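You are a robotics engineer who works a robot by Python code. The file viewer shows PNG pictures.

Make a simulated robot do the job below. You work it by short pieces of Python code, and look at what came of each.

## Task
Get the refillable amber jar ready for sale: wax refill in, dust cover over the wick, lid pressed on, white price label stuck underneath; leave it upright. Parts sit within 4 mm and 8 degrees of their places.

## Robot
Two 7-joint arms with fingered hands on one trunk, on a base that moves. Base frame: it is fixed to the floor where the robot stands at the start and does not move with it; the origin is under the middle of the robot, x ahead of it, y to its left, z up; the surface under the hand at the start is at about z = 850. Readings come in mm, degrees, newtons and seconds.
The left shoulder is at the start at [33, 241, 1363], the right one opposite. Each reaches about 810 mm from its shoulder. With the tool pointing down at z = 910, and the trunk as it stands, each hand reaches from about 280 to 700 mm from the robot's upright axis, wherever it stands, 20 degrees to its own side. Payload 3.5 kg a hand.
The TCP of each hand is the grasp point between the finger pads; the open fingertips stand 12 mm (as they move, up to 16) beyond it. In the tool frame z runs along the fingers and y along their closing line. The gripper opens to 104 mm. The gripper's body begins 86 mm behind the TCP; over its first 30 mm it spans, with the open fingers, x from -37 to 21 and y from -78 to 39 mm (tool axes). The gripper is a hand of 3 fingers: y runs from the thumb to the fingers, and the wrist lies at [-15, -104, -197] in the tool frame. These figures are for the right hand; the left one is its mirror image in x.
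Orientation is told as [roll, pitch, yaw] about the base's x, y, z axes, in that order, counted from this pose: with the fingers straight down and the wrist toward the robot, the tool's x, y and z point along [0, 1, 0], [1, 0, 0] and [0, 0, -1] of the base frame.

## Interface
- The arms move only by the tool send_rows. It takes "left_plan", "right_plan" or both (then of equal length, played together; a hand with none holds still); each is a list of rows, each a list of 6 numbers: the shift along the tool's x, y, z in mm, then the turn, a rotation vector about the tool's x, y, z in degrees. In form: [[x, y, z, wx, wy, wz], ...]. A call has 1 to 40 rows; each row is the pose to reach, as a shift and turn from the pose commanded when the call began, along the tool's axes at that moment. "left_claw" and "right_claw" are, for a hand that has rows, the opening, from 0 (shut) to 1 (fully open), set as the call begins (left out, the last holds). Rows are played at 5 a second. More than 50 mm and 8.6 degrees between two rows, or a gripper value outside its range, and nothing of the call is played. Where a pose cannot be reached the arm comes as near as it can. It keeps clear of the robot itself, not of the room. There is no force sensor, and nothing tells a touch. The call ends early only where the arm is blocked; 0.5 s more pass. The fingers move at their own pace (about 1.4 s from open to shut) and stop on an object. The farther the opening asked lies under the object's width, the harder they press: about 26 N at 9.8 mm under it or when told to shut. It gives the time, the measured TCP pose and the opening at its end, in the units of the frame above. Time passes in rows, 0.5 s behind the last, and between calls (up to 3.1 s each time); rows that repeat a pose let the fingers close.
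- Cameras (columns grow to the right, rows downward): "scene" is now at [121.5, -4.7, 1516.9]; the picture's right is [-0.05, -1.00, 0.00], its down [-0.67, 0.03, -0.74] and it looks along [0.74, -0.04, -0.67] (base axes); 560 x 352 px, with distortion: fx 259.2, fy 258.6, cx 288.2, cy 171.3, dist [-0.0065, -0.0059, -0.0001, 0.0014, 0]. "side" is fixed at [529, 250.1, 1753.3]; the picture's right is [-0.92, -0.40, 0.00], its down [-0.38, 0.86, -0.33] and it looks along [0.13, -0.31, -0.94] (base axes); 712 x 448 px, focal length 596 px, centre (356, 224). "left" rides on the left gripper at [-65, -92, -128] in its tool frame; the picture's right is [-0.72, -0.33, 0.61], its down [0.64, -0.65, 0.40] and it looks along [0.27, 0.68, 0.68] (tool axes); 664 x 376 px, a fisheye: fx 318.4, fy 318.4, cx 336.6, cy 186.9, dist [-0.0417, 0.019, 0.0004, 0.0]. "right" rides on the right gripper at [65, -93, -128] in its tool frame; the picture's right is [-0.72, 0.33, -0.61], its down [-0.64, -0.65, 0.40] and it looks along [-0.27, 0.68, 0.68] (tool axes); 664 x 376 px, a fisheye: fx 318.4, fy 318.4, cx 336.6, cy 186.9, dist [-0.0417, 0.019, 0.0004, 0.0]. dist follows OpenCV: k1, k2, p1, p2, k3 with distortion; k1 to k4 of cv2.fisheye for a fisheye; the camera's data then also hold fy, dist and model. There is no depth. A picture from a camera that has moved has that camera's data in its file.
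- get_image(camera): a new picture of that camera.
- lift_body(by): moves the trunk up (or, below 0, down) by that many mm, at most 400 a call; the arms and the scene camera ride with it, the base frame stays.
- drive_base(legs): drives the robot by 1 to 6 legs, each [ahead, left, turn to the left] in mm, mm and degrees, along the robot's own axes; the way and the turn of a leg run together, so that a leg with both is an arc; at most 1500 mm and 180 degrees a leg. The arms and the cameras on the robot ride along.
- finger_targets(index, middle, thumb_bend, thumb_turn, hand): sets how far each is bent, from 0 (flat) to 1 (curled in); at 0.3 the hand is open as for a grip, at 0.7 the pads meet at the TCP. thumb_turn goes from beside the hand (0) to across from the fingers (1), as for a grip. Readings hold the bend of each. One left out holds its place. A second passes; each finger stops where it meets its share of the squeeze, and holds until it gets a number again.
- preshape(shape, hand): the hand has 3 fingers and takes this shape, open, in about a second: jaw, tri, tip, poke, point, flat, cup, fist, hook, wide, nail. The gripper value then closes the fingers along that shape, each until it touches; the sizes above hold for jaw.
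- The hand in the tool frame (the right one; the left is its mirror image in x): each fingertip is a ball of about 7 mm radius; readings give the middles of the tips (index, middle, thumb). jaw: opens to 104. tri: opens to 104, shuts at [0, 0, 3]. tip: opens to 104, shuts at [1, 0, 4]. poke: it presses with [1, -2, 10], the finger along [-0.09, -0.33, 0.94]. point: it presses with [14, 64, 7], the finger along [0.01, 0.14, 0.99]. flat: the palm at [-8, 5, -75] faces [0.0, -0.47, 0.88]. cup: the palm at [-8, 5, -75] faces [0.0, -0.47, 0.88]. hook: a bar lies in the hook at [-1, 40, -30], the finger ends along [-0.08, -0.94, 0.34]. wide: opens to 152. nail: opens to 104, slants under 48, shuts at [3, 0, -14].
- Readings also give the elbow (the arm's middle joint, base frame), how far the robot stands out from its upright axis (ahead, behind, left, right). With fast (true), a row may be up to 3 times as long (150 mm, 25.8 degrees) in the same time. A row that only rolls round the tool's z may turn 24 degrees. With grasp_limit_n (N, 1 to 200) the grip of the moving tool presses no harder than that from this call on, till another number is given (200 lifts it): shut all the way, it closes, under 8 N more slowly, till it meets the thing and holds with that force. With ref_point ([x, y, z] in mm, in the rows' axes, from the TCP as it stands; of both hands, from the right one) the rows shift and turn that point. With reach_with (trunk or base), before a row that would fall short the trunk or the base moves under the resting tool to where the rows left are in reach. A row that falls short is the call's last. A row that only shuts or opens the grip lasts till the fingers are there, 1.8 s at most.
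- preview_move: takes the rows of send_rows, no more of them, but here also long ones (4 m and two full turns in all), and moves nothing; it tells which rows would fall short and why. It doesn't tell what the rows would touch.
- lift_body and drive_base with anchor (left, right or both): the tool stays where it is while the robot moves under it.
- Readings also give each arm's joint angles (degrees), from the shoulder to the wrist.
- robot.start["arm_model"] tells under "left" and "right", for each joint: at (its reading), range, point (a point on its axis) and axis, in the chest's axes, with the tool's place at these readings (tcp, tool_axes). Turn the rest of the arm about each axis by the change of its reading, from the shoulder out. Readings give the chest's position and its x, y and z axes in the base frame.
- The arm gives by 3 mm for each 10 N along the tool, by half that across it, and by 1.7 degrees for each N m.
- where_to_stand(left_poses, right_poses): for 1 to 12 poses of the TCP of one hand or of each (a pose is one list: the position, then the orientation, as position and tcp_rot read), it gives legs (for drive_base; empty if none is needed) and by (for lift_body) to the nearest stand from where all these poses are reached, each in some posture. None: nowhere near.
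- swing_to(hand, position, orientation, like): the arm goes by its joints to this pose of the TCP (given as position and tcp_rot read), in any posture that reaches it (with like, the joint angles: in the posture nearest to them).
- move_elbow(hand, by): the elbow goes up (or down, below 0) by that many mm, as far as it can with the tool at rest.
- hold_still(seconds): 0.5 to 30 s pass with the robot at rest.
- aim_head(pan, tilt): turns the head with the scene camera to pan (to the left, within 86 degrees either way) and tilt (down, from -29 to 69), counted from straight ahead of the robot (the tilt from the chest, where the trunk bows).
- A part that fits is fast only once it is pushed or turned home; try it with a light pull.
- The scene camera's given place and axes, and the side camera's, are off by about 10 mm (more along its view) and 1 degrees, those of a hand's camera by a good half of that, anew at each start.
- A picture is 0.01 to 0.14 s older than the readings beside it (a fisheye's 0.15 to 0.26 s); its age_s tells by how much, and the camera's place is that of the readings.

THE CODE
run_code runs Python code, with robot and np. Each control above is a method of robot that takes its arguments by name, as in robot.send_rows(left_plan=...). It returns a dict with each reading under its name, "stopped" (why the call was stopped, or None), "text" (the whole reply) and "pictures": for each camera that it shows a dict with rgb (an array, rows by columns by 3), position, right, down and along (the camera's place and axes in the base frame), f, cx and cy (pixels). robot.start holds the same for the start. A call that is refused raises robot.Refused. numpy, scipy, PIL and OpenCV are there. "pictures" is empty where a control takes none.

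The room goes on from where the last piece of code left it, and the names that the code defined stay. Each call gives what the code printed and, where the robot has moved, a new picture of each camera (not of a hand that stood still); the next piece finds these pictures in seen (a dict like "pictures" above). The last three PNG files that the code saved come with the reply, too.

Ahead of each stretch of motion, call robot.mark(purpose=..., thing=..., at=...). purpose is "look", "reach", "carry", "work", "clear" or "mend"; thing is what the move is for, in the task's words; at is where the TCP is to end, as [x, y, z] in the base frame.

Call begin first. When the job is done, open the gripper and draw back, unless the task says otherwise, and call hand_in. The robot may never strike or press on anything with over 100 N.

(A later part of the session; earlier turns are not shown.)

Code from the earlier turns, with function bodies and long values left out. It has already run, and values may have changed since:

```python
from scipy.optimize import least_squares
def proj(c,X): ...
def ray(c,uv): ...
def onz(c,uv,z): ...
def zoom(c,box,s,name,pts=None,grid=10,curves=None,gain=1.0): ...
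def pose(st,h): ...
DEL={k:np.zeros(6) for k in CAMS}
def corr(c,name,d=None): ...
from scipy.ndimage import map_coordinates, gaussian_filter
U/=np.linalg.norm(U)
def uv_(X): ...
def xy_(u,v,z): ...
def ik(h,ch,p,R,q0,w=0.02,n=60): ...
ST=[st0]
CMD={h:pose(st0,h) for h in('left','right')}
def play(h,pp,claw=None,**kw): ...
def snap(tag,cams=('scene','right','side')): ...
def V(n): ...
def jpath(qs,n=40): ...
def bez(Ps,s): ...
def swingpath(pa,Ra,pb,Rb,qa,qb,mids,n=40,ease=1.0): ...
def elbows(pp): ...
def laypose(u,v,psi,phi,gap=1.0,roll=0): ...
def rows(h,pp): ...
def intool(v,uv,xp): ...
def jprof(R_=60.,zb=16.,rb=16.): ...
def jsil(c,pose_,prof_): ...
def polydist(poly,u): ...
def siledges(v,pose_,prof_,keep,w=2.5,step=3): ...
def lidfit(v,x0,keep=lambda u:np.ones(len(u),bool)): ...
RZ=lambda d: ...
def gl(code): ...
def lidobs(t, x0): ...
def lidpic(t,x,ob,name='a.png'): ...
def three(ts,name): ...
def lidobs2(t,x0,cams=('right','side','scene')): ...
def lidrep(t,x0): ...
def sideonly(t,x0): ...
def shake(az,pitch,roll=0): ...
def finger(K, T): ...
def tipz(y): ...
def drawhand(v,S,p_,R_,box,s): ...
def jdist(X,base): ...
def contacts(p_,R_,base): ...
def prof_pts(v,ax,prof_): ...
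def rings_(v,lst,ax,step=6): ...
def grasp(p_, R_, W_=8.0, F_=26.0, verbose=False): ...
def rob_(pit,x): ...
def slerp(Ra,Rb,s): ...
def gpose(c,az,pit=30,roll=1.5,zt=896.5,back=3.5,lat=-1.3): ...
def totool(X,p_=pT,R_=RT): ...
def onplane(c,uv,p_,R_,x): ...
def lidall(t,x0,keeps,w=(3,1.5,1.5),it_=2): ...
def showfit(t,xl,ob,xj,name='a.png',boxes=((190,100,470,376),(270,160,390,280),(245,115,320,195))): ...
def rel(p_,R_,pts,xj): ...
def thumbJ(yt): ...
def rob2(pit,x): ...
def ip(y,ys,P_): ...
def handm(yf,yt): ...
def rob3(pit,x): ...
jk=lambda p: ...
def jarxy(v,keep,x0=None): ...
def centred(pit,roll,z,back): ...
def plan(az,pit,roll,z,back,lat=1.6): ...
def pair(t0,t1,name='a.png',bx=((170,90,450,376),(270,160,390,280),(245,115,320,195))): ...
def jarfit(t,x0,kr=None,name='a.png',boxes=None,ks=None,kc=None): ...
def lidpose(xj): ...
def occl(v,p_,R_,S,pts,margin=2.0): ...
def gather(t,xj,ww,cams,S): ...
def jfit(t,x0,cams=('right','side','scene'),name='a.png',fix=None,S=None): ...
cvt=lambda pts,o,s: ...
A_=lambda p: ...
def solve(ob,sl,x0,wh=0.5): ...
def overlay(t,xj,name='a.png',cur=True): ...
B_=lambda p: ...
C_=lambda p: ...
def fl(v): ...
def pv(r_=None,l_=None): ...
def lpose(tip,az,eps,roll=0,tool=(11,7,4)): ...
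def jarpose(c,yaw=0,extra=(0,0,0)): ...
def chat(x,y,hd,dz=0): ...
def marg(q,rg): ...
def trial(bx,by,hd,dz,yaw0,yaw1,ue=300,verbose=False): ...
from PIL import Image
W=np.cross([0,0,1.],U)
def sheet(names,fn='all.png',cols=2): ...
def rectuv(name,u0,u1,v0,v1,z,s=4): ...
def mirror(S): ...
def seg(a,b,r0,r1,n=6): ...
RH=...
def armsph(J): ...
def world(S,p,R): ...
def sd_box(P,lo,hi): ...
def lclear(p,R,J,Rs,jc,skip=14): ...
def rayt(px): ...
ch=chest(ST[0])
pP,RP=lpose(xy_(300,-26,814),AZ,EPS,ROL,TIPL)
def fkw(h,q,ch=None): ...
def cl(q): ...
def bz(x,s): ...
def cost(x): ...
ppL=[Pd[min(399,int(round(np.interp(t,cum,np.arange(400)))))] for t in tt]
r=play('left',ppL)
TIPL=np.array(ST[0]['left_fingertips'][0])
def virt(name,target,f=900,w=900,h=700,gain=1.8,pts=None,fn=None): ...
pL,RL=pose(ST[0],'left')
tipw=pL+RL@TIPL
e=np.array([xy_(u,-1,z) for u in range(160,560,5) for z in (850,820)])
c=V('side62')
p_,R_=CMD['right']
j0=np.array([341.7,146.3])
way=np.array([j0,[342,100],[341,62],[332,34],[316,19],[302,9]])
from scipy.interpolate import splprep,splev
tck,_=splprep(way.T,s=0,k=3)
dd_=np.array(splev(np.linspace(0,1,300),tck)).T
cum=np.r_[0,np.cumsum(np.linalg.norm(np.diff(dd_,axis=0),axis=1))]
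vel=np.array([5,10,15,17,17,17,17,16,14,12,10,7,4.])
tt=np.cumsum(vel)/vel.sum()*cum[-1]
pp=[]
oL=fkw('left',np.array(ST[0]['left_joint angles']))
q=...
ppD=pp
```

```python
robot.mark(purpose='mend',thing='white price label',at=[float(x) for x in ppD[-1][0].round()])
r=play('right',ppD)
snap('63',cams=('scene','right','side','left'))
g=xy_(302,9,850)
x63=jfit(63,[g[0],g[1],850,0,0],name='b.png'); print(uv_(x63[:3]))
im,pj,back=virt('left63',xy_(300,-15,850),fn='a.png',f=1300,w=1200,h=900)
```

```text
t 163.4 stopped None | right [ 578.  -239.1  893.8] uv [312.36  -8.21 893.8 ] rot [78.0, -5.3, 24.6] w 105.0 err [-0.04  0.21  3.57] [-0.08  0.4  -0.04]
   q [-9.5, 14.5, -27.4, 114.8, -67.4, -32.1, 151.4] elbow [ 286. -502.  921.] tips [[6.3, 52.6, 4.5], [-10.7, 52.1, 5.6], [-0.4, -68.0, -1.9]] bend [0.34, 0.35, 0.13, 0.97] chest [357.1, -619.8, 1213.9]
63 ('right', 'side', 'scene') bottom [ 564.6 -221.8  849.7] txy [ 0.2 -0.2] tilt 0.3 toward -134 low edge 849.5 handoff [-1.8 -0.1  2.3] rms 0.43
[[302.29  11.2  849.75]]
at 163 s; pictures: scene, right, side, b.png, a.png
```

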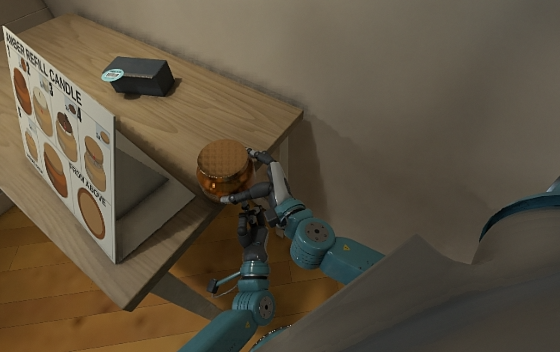

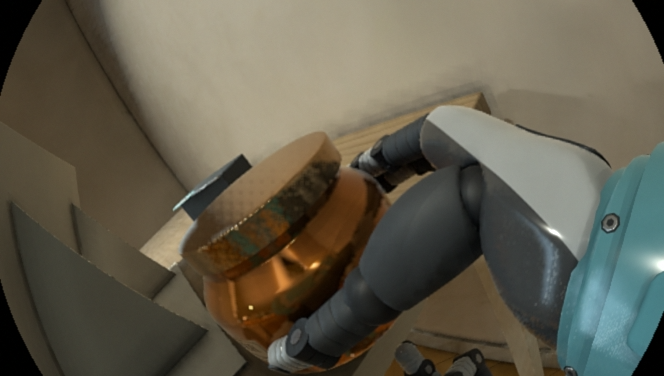

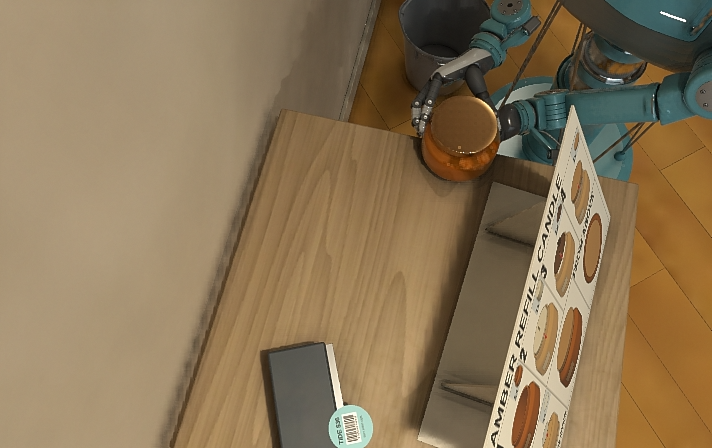

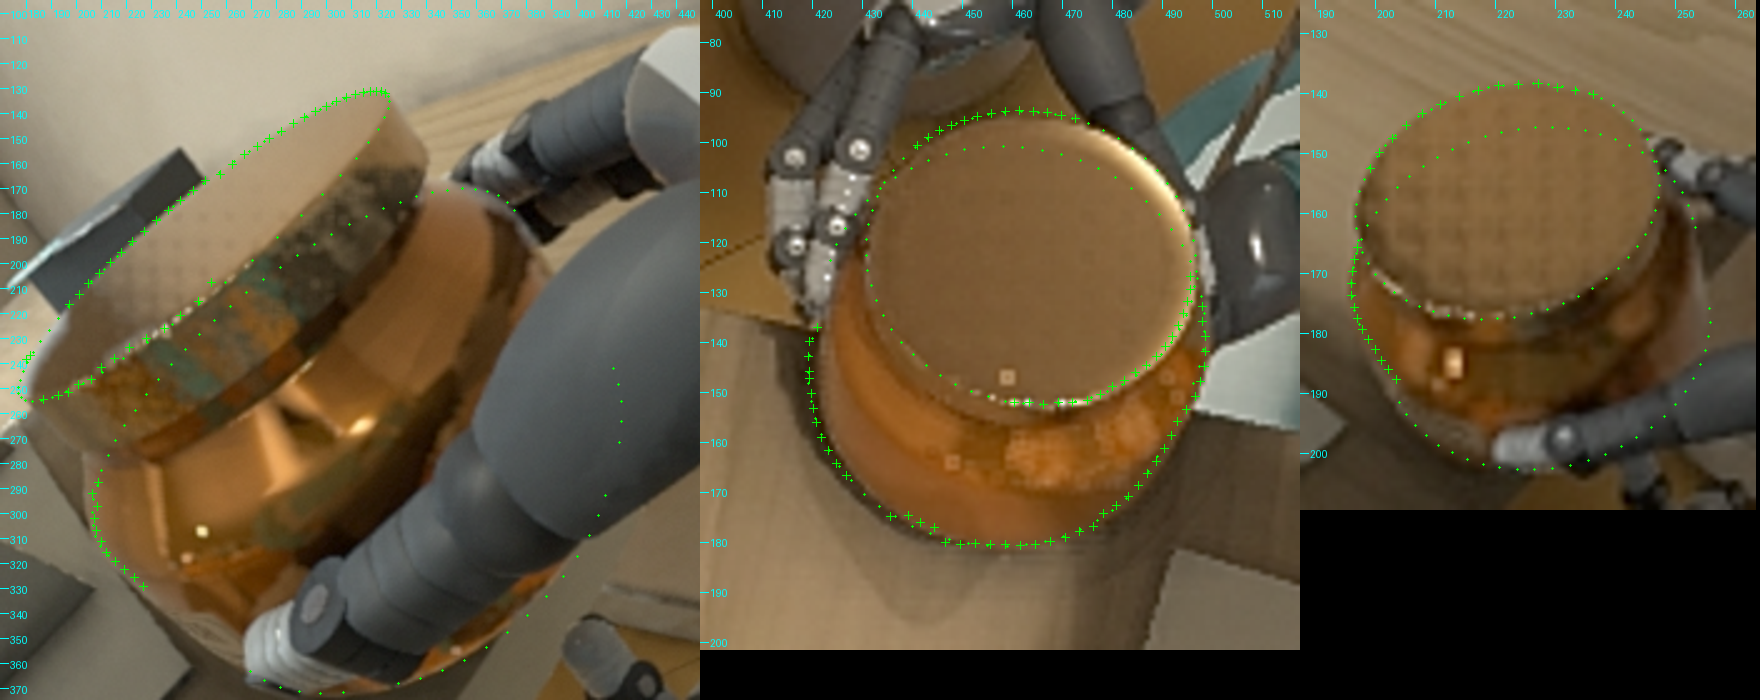

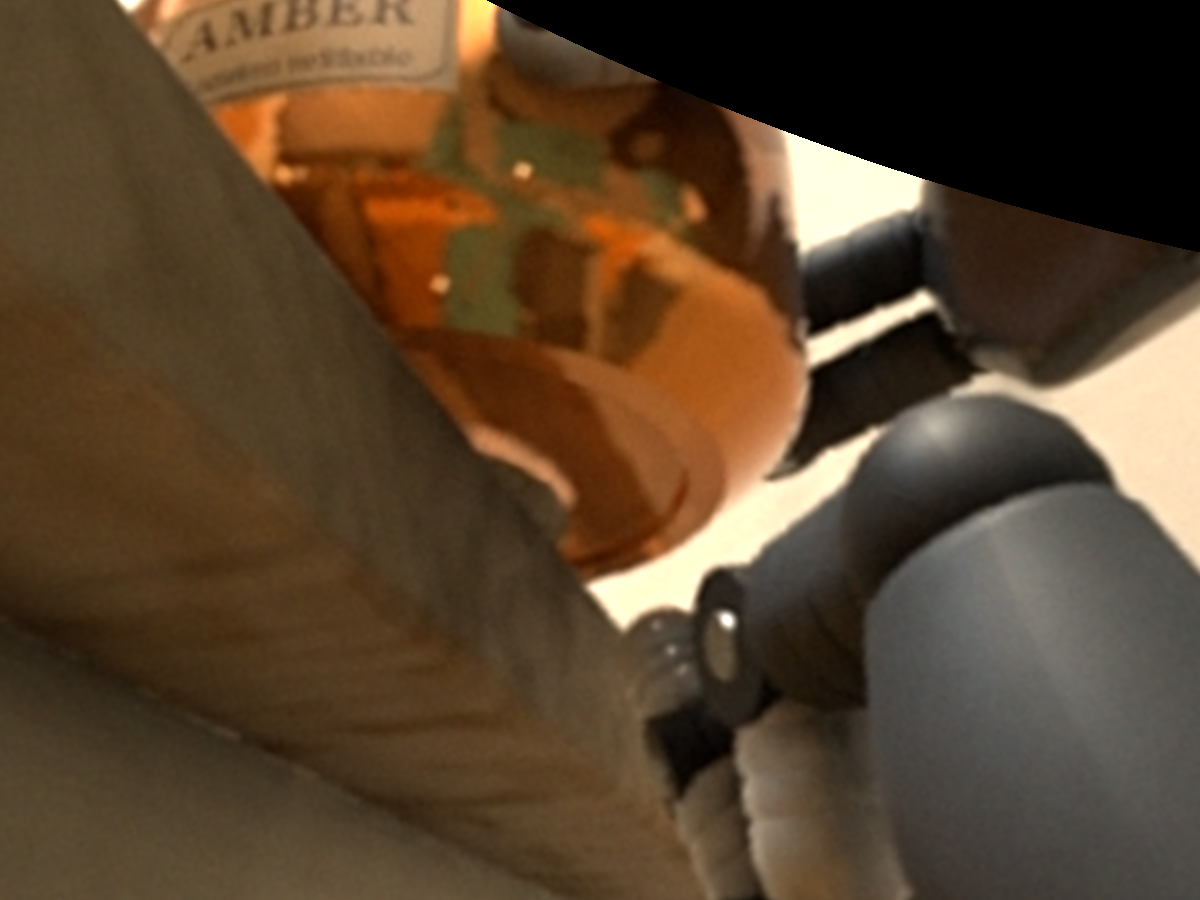

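```python
c=V('left62')
zoom(c,(315,215,375,275),16,'a.png',pts=proj(c,tipw),gain=2.5,grid=5)
c=V('left63')
zoom(c,(340,240,440,340),11,'b.png',gain=2.5,grid=5)
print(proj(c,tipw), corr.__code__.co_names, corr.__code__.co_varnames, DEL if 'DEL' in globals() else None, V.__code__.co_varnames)
```

```text
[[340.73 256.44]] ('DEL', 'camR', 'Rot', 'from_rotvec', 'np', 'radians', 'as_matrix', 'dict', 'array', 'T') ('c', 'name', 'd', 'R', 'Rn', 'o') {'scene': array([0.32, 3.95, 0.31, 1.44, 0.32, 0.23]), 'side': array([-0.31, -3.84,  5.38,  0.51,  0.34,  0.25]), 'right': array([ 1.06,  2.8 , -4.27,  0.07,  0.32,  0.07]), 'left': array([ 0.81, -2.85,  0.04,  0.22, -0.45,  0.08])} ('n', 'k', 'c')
at 163 s; pictures: a.png, b.png
```

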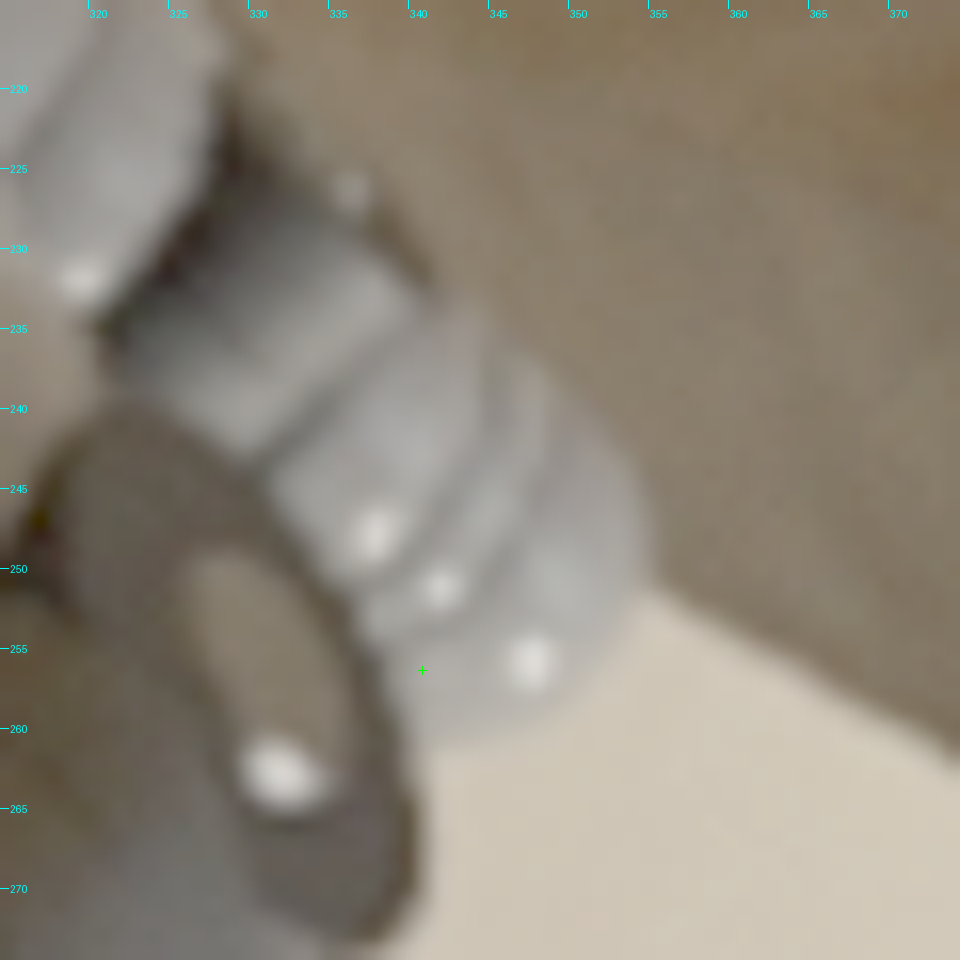

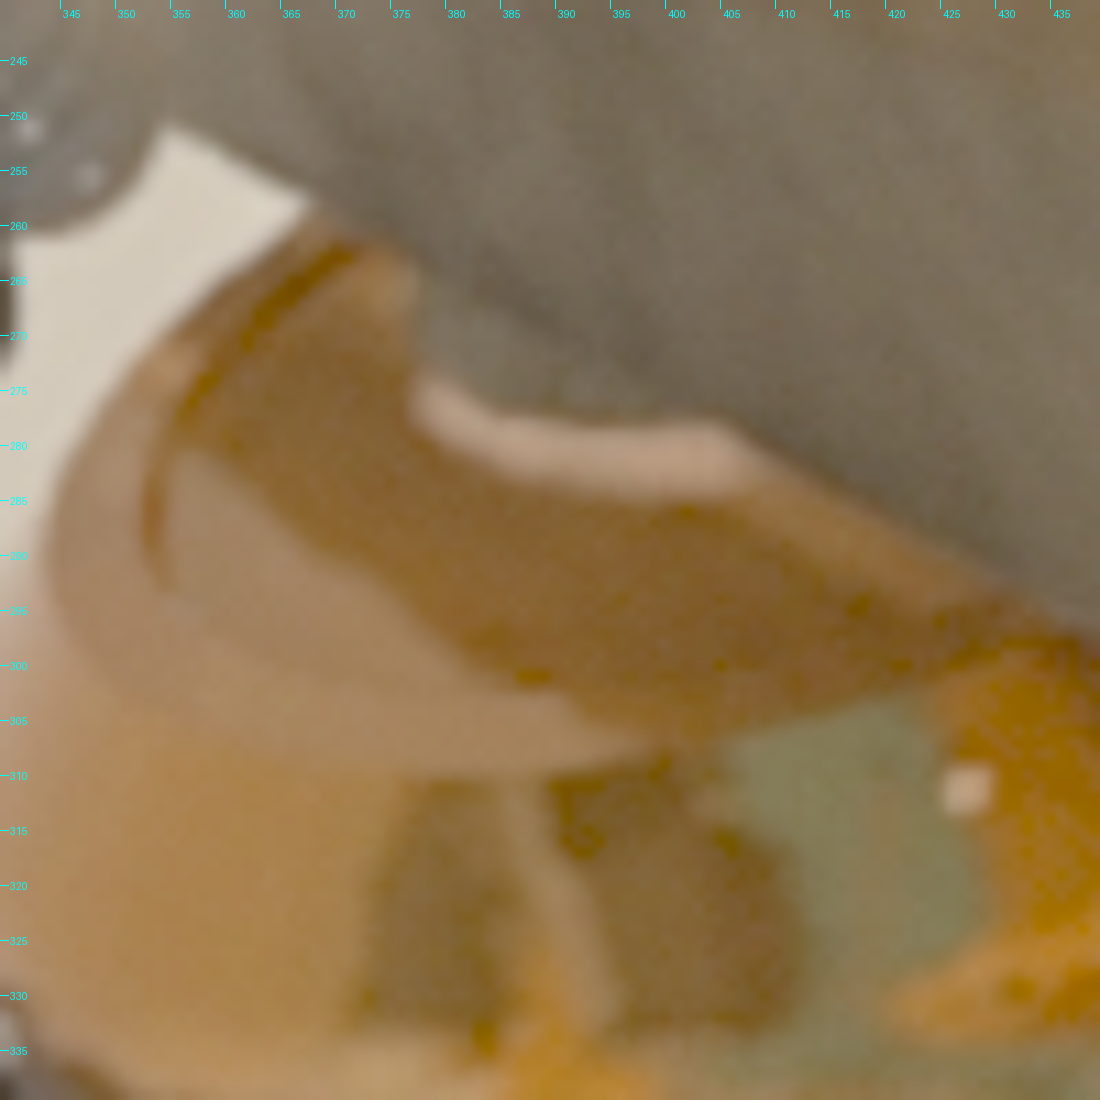

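```python
d0=DEL['left'].copy()
far=[V('left63')['position']+450*np.ravel(ray(V('left63'),px))/np.linalg.norm(ray(V('left63'),px)) for px in [(480,220),(550,110),(450,270),(580,70),(400,100)]]
pf=proj(V('left63'),np.array(far))
def rs(d):
    DEL['left']=d; c=V('left63')
    return np.r_[(np.ravel(proj(c,tipw))-[342.5,248.7])/0.5,(proj(c,np.array(far))-pf).ravel()/2.5,d[:3]/4,d[3:]/0.6]
s_=least_squares(rs,d0); DEL['left']=s_.x; print(s_.x, s_.fun[:12])
def rectL(name,u0=240,u1=370,v0=-60,v1=15,z=850,s=10,gain=2.5,circ=()):
    im=rectuv(name,u0,u1,v0,v1,z,s).astype(float); im=np.clip(im*gain,0,255).astype(np.uint8).copy()
    I=Image.fromarray(im); from PIL import ImageDraw; d=ImageDraw.Draw(I)
    for u in range(u0,u1,10): d.line([((u-u0)*s,0),((u-u0)*s,8)],fill=(0,255,255)); d.text(((u-u0)*s+2,8),str(u),fill=(0,255,255))
    for v in range(v0,v1,5): d.line([(0,(v1-v)*s),(8,(v1-v)*s)],fill=(0,255,255)); d.text((10,(v1-v)*s-5),str(v),fill=(0,255,255))
    for (cu,cv_,r_) in circ:
        for a in np.radians(np.arange(0,360,4)):
            x=(cu+r_*np.cos(a)-u0)*s; y=(v1-cv_-r_*np.sin(a))*s; d.ellipse([x-1,y-1,x+1,y+1],fill=(0,255,0))
    return I
rectL('left63').save('a.png')
c=V('left63')
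def uvp(c,pxs,z=850): return uv_(np.vstack([onz(c,p,z) for p in pxs]))[:,:2]
print('edge',uvp(c,[(355,251),(367,257.5),(407,278.5),(425,289),(437,297)]).round(1))
def cfit(P,r=None,x0=(300,10,45)):
    f=(lambda x:np.linalg.norm(P-x[:2],axis=1)-(r or x[2]))
    s=least_squares(f,np.array(x0[:2 if r else 3],float)); return s.x.round(2),np.abs(s.fun).max().round(2)
outer=uvp(c,[(367,258.5),(355,269),(348,277),(344.5,285),(344,292),(346.5,299),(352,304),(362,308),(378,310),(390,309.5),(405,307),(420,302.5)])
inner=uvp(c,[(370,261),(362,267),(356,274),(353,281),(352.3,288),(354.5,294),(362,299),(372,302),(385,303)])
lab=uvp(c,[(377.5,265),(377.5,270),(379.5,274),(384,276.7),(391,278),(398,278.2),(404,277.7)])
print(cfit(outer),cfit(inner),cfit(lab,29,(310,22)),cfit(lab,None,(310,22,29)))
```

```text
[-0.    2.58 -1.92 -0.26 -0.34  0.35] [-0.05  0.14  0.2  -0.35 -0.01 -0.15  0.23 -0.41 -0.15 -0.07  0.44 -0.14]
edge [[371.2  -0.7]
 [346.1  -0.8]
 [286.3  -1. ]
 [265.6  -1.9]
 [252.9  -3. ]]
(array([298.18,  10.86,  47.14]), np.float64(0.7)) (array([298.47,  11.21,  41.49]), np.float64(0.43)) (array([307.28,  20.89]), np.float64(0.25)) (array([307.24,  19.87,  28.07]), np.float64(0.26))
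at 163 s; pictures: a.png
```

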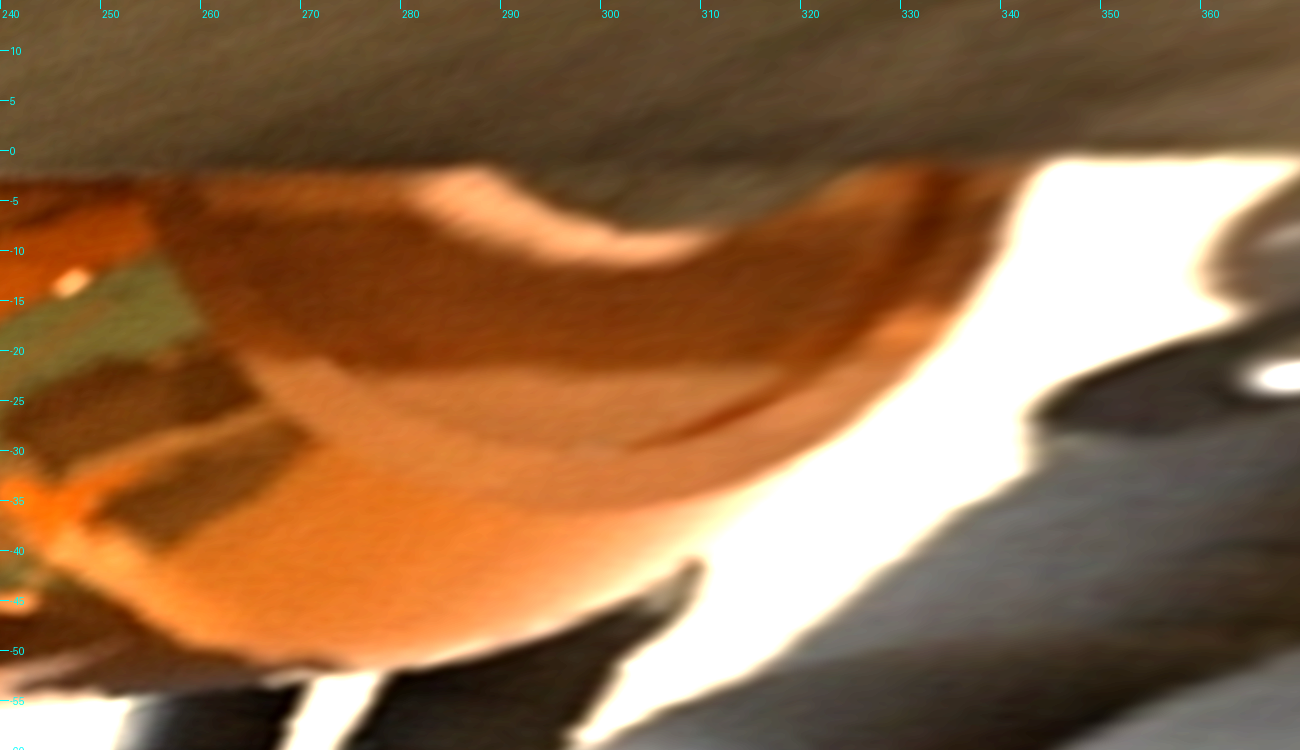

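```python
p_,R_=CMD['right']
dv=U*-15+W*-12.5
pp=[(p_+dv*s+[0,0,z],R_) for s,z in [(0.05,0.8),(0.3,1.0),(0.6,1.0),(0.85,1.0),(1,1.0)]]
robot.mark(purpose='mend',thing='white price label',at=[float(x) for x in pp[-1][0].round()])
r=play('right',pp)
snap('64',cams=('scene','right','side','left'))
rectL('left64',230,360).save('a.png')
zoom(V('left64'),(340,245,450,355),10,'b.png',gain=2.5,grid=5)
```

```text
t 164.6 stopped None | right [ 569.  -254.7  893. ] uv [300.7  -21.94 893.  ] rot [78.0, -5.3, 24.6] w 104.9 err [ 3.47 -0.4   1.77] [-0.08  0.4  -0.04]
   q [-12.3, 14.2, -28.4, 116.7, -70.8, -32.7, 152.7] elbow [ 280. -515.  926.] tips [[6.3, 52.6, 4.5], [-10.7, 52.1, 5.6], [-0.7, -68.5, -2.5]] bend [0.34, 0.35, 0.13, 0.97] chest [357.1, -619.7, 1213.9]
at 165 s; pictures: scene, right, side, a.png, b.png
```

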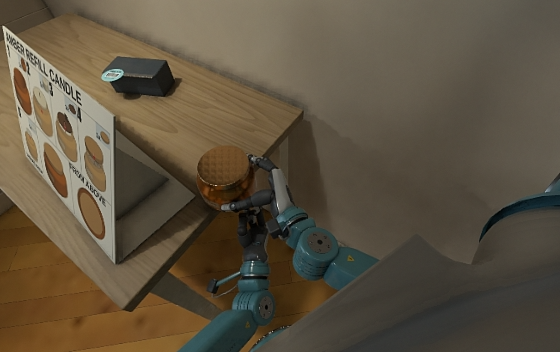

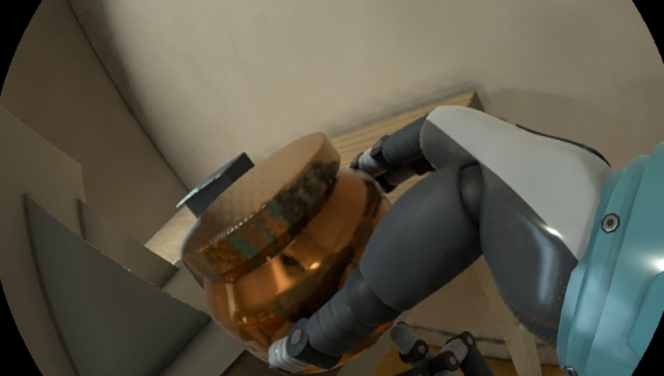

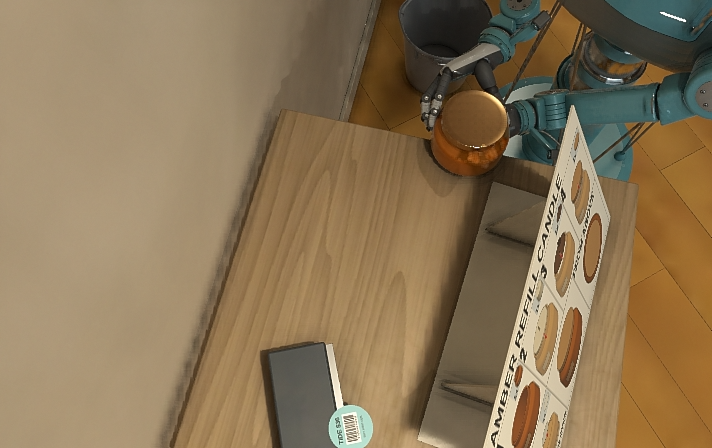

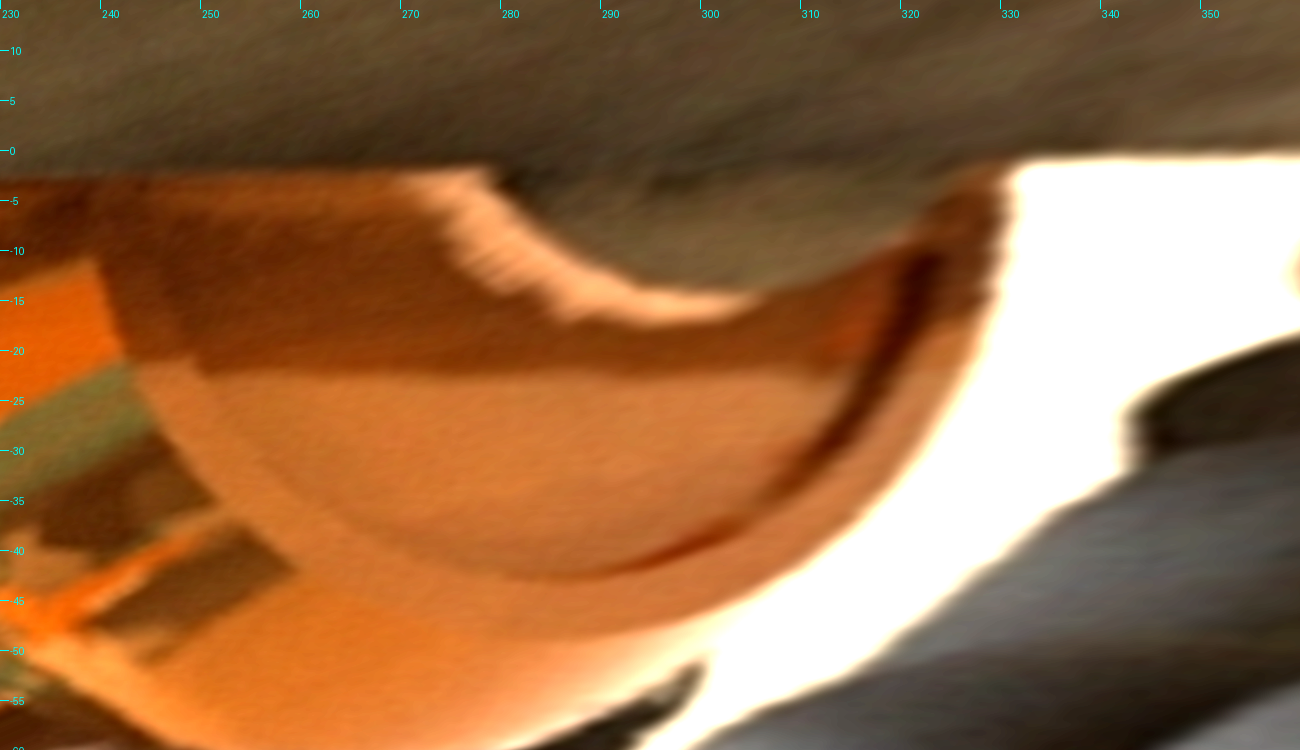

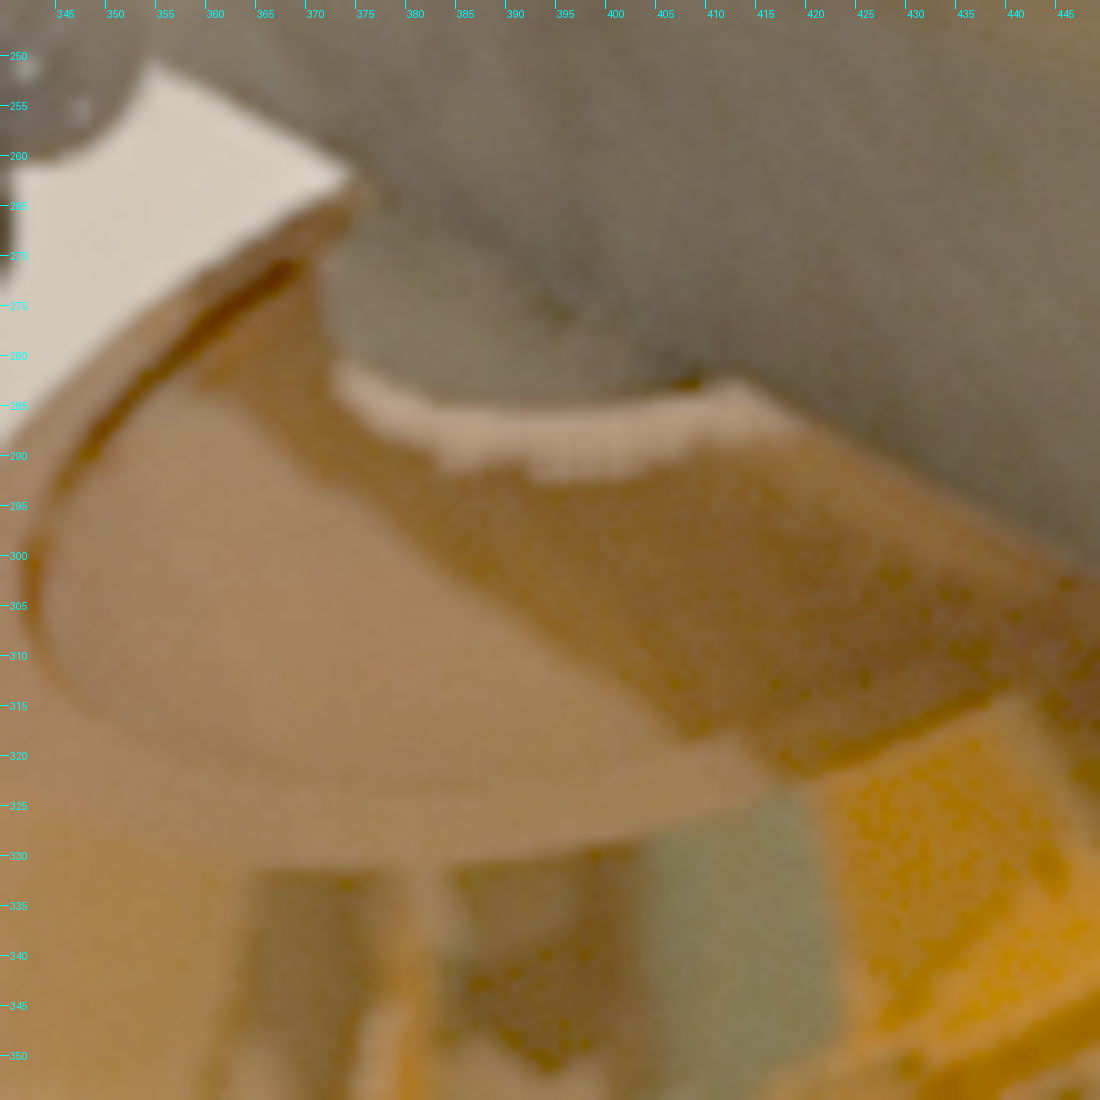

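```python
g=xy_(290,-2,850)
x64=jfit(64,[g[0],g[1],850,0.5,0],name='b.png'); print(uv_(x64[:3]))
c=V('left64')
outer=uvp(c,[(374,262),(360,271),(350,279),(341,288),(365,331.3),(380,331.3),(400,329),(420,322.5),(440,314)])
inner=uvp(c,[(368,270),(358,277),(349,286),(343.5,295),(341.3,303),(343,311),(350,317),(362,322),(380,324),(400,322)])
lab=uvp(c,[(372,272),(372.3,277),(374.5,281),(379,283.7),(385,285),(393,285.3),(402,284.5),(410,283)])
print(cfit(outer),cfit(inner),cfit(lab,29,(310,22)),cfit(lab,28.3,(310,22)),cfit(lab,None,(310,22,29)))
print(lab.round(1))
# fingertip as seen by the other cameras
for n in ('right63','right64','scene62'):
    print(n,proj(V(n),tipw))
zoom(V('right64'),(375,305,495,376),9,'a.png',pts=proj(V('right64'),tipw),gain=1.6,grid=5)
e=np.array([xy_(u,-1.5,850) for u in range(160,560,5)])
zoom(V('scene62'),(205,175,285,245),13,'c.png',pts=proj(V('scene62'),np.vstack([tipw,e])),gain=2.2,grid=5)
```

```text
64 ('right', 'side', 'scene') bottom [ 554.6 -236.4  849.5] txy [ 0.4 -0.2] tilt 0.4 toward -117 low edge 849.1 handoff [-2.6 -0.4  1.7] rms 0.48
[[289.79  -1.35 849.46]]
(array([284.89,  -2.19,  46.44]), np.float64(0.83)) (array([284.75,  -2.22,  40.8 ]), np.float64(0.3)) (array([302.86,  14.44]), np.float64(0.29)) (array([302.71,  13.67]), np.float64(0.23)) (array([302.64,  13.29,  27.95]), np.float64(0.22))
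[[318.6  -9.8]
 [311.5 -13. ]
 [304.8 -14.6]
 [298.5 -14.5]
 [293.1 -13. ]
 [287.8 -10.3]
 [283.1  -6.6]
 [279.8  -3. ]]
right63 [[405.06 352.05]]
right64 [[398.69 329.94]]
scene62 [[243.14 200.89]]
at 165 s; pictures: b.png, a.png, c.png
```

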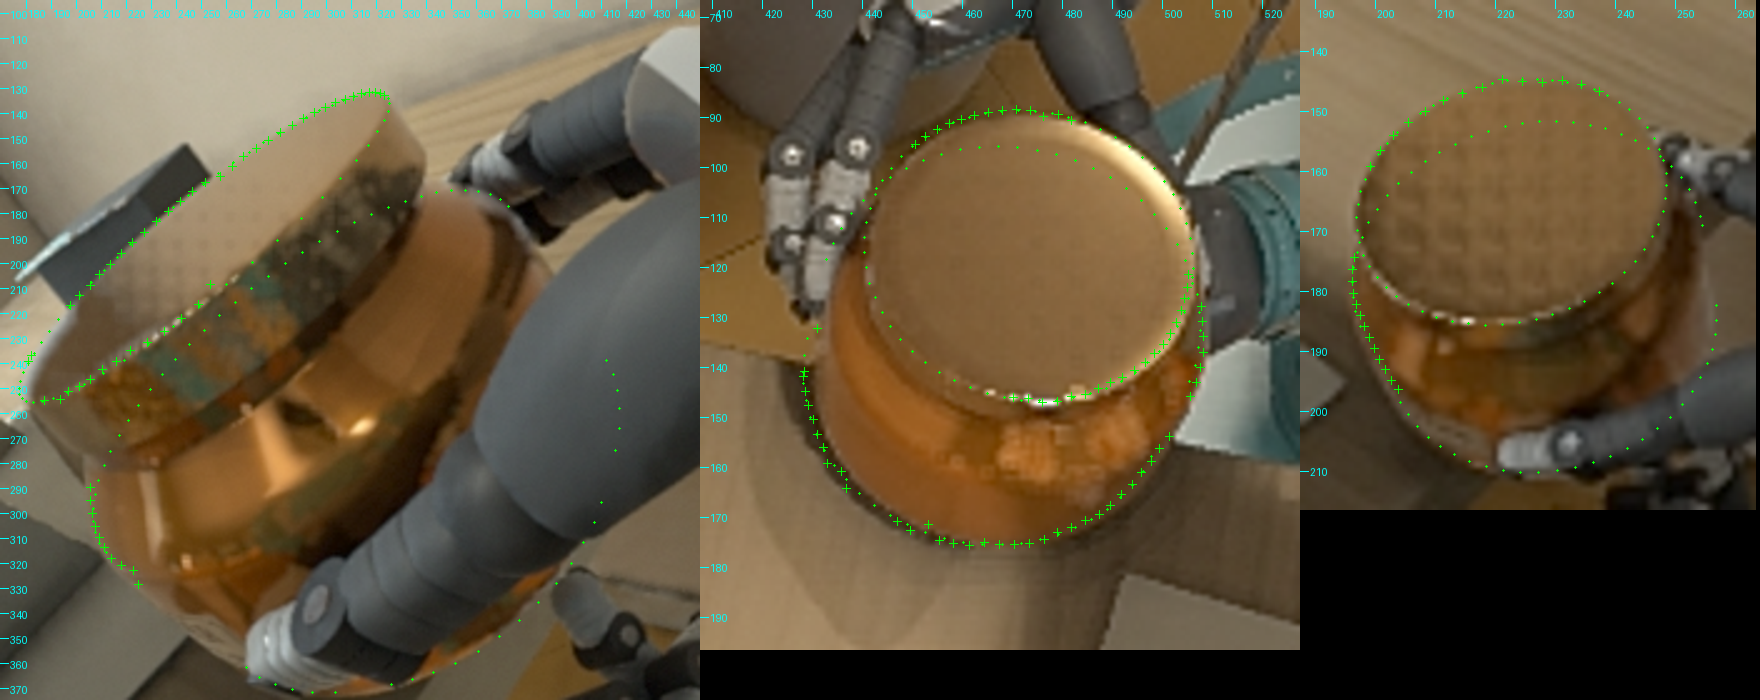

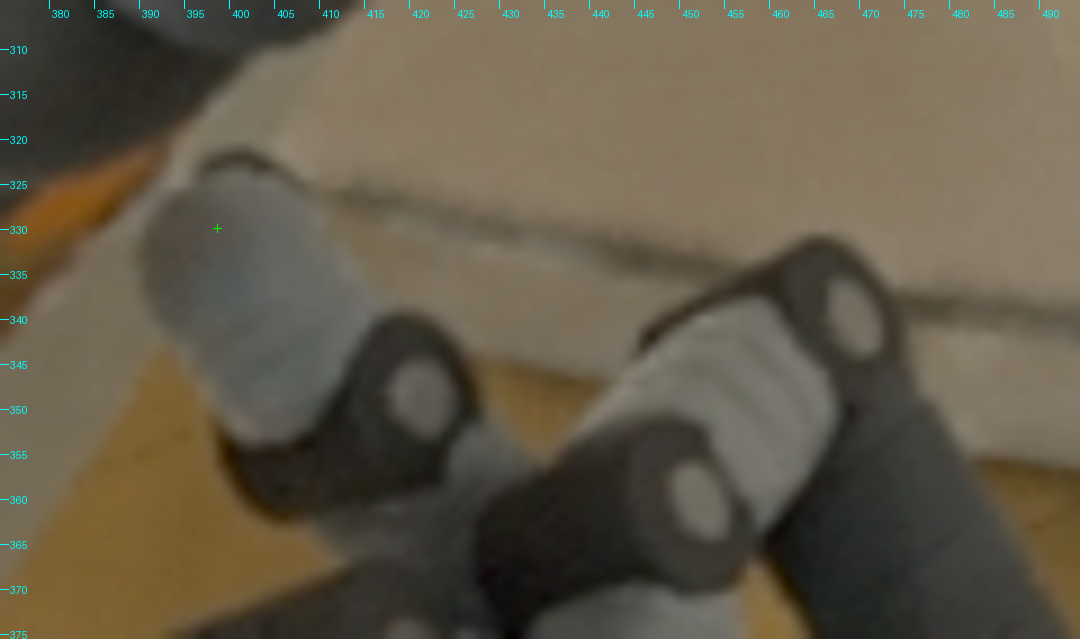

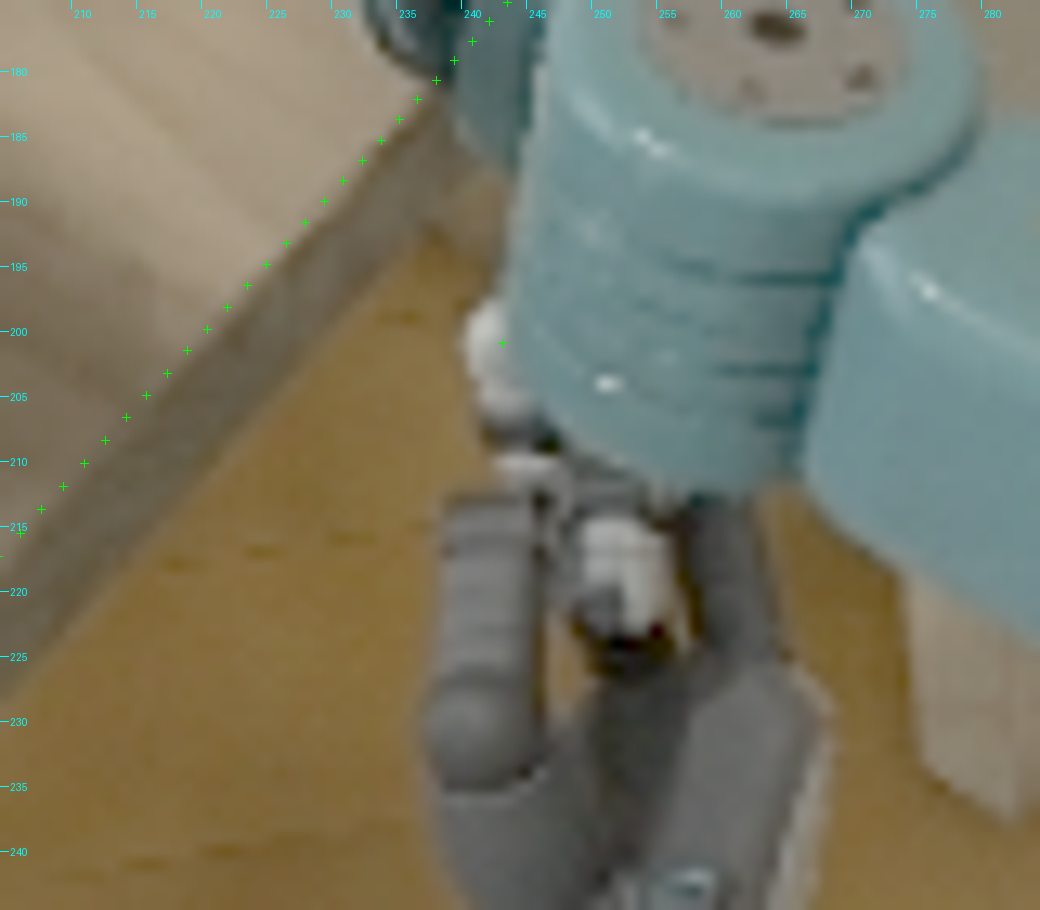

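```python
p_,R_=CMD['right']
dv=U*18.4+W*16.4
pp=[(p_+dv*s+[0,0,z],R_) for s,z in [(0,3.0),(0.1,4.0),(0.55,4.0),(0.92,3.5),(1,1.5),(1,-0.3)]]
robot.mark(purpose='carry',thing='amber jar onto the white price label',at=[float(x) for x in pp[-1][0].round()])
r=play('right',pp)
snap('65',cams=('scene','right','side','left'))
rectL('left65',240,370).save('a.png')
zoom(V('left65'),(340,240,440,340),11,'b.png',gain=2.5,grid=5)
g=xy_(308,15,850)
x65=jfit(65,[g[0],g[1],850,0,0],name='c.png'); print(uv_(x65[:3]))
```

```text
t 166.1 stopped None | right [ 581.  -235.4  892.9] uv [315.97  -5.11 892.9 ] rot [78.0, -5.4, 24.8] w 105.2 err [ 0.32 -0.54  1.97] [-0.04  0.31  0.16]
   q [-8.4, 15.4, -27.5, 114.4, -66.4, -32.2, 151.5] elbow [ 295. -498.  922.] tips [[5.6, 52.5, 4.1], [-11.2, 51.0, 5.3], [-0.3, -68.4, -1.6]] bend [0.34, 0.35, 0.13, 0.97] chest [357.1, -620.1, 1214.1]
65 ('right', 'side', 'scene') bottom [ 567.6 -217.3  849.1] txy [ 0.2 -0.5] tilt 0.5 toward -154 low edge 848.6 handoff [-2.  -0.2  1. ] rms 0.46
[[306.04  15.13 849.11]]
at 166 s; pictures: scene, right, side, a.png, b.png, c.png
```

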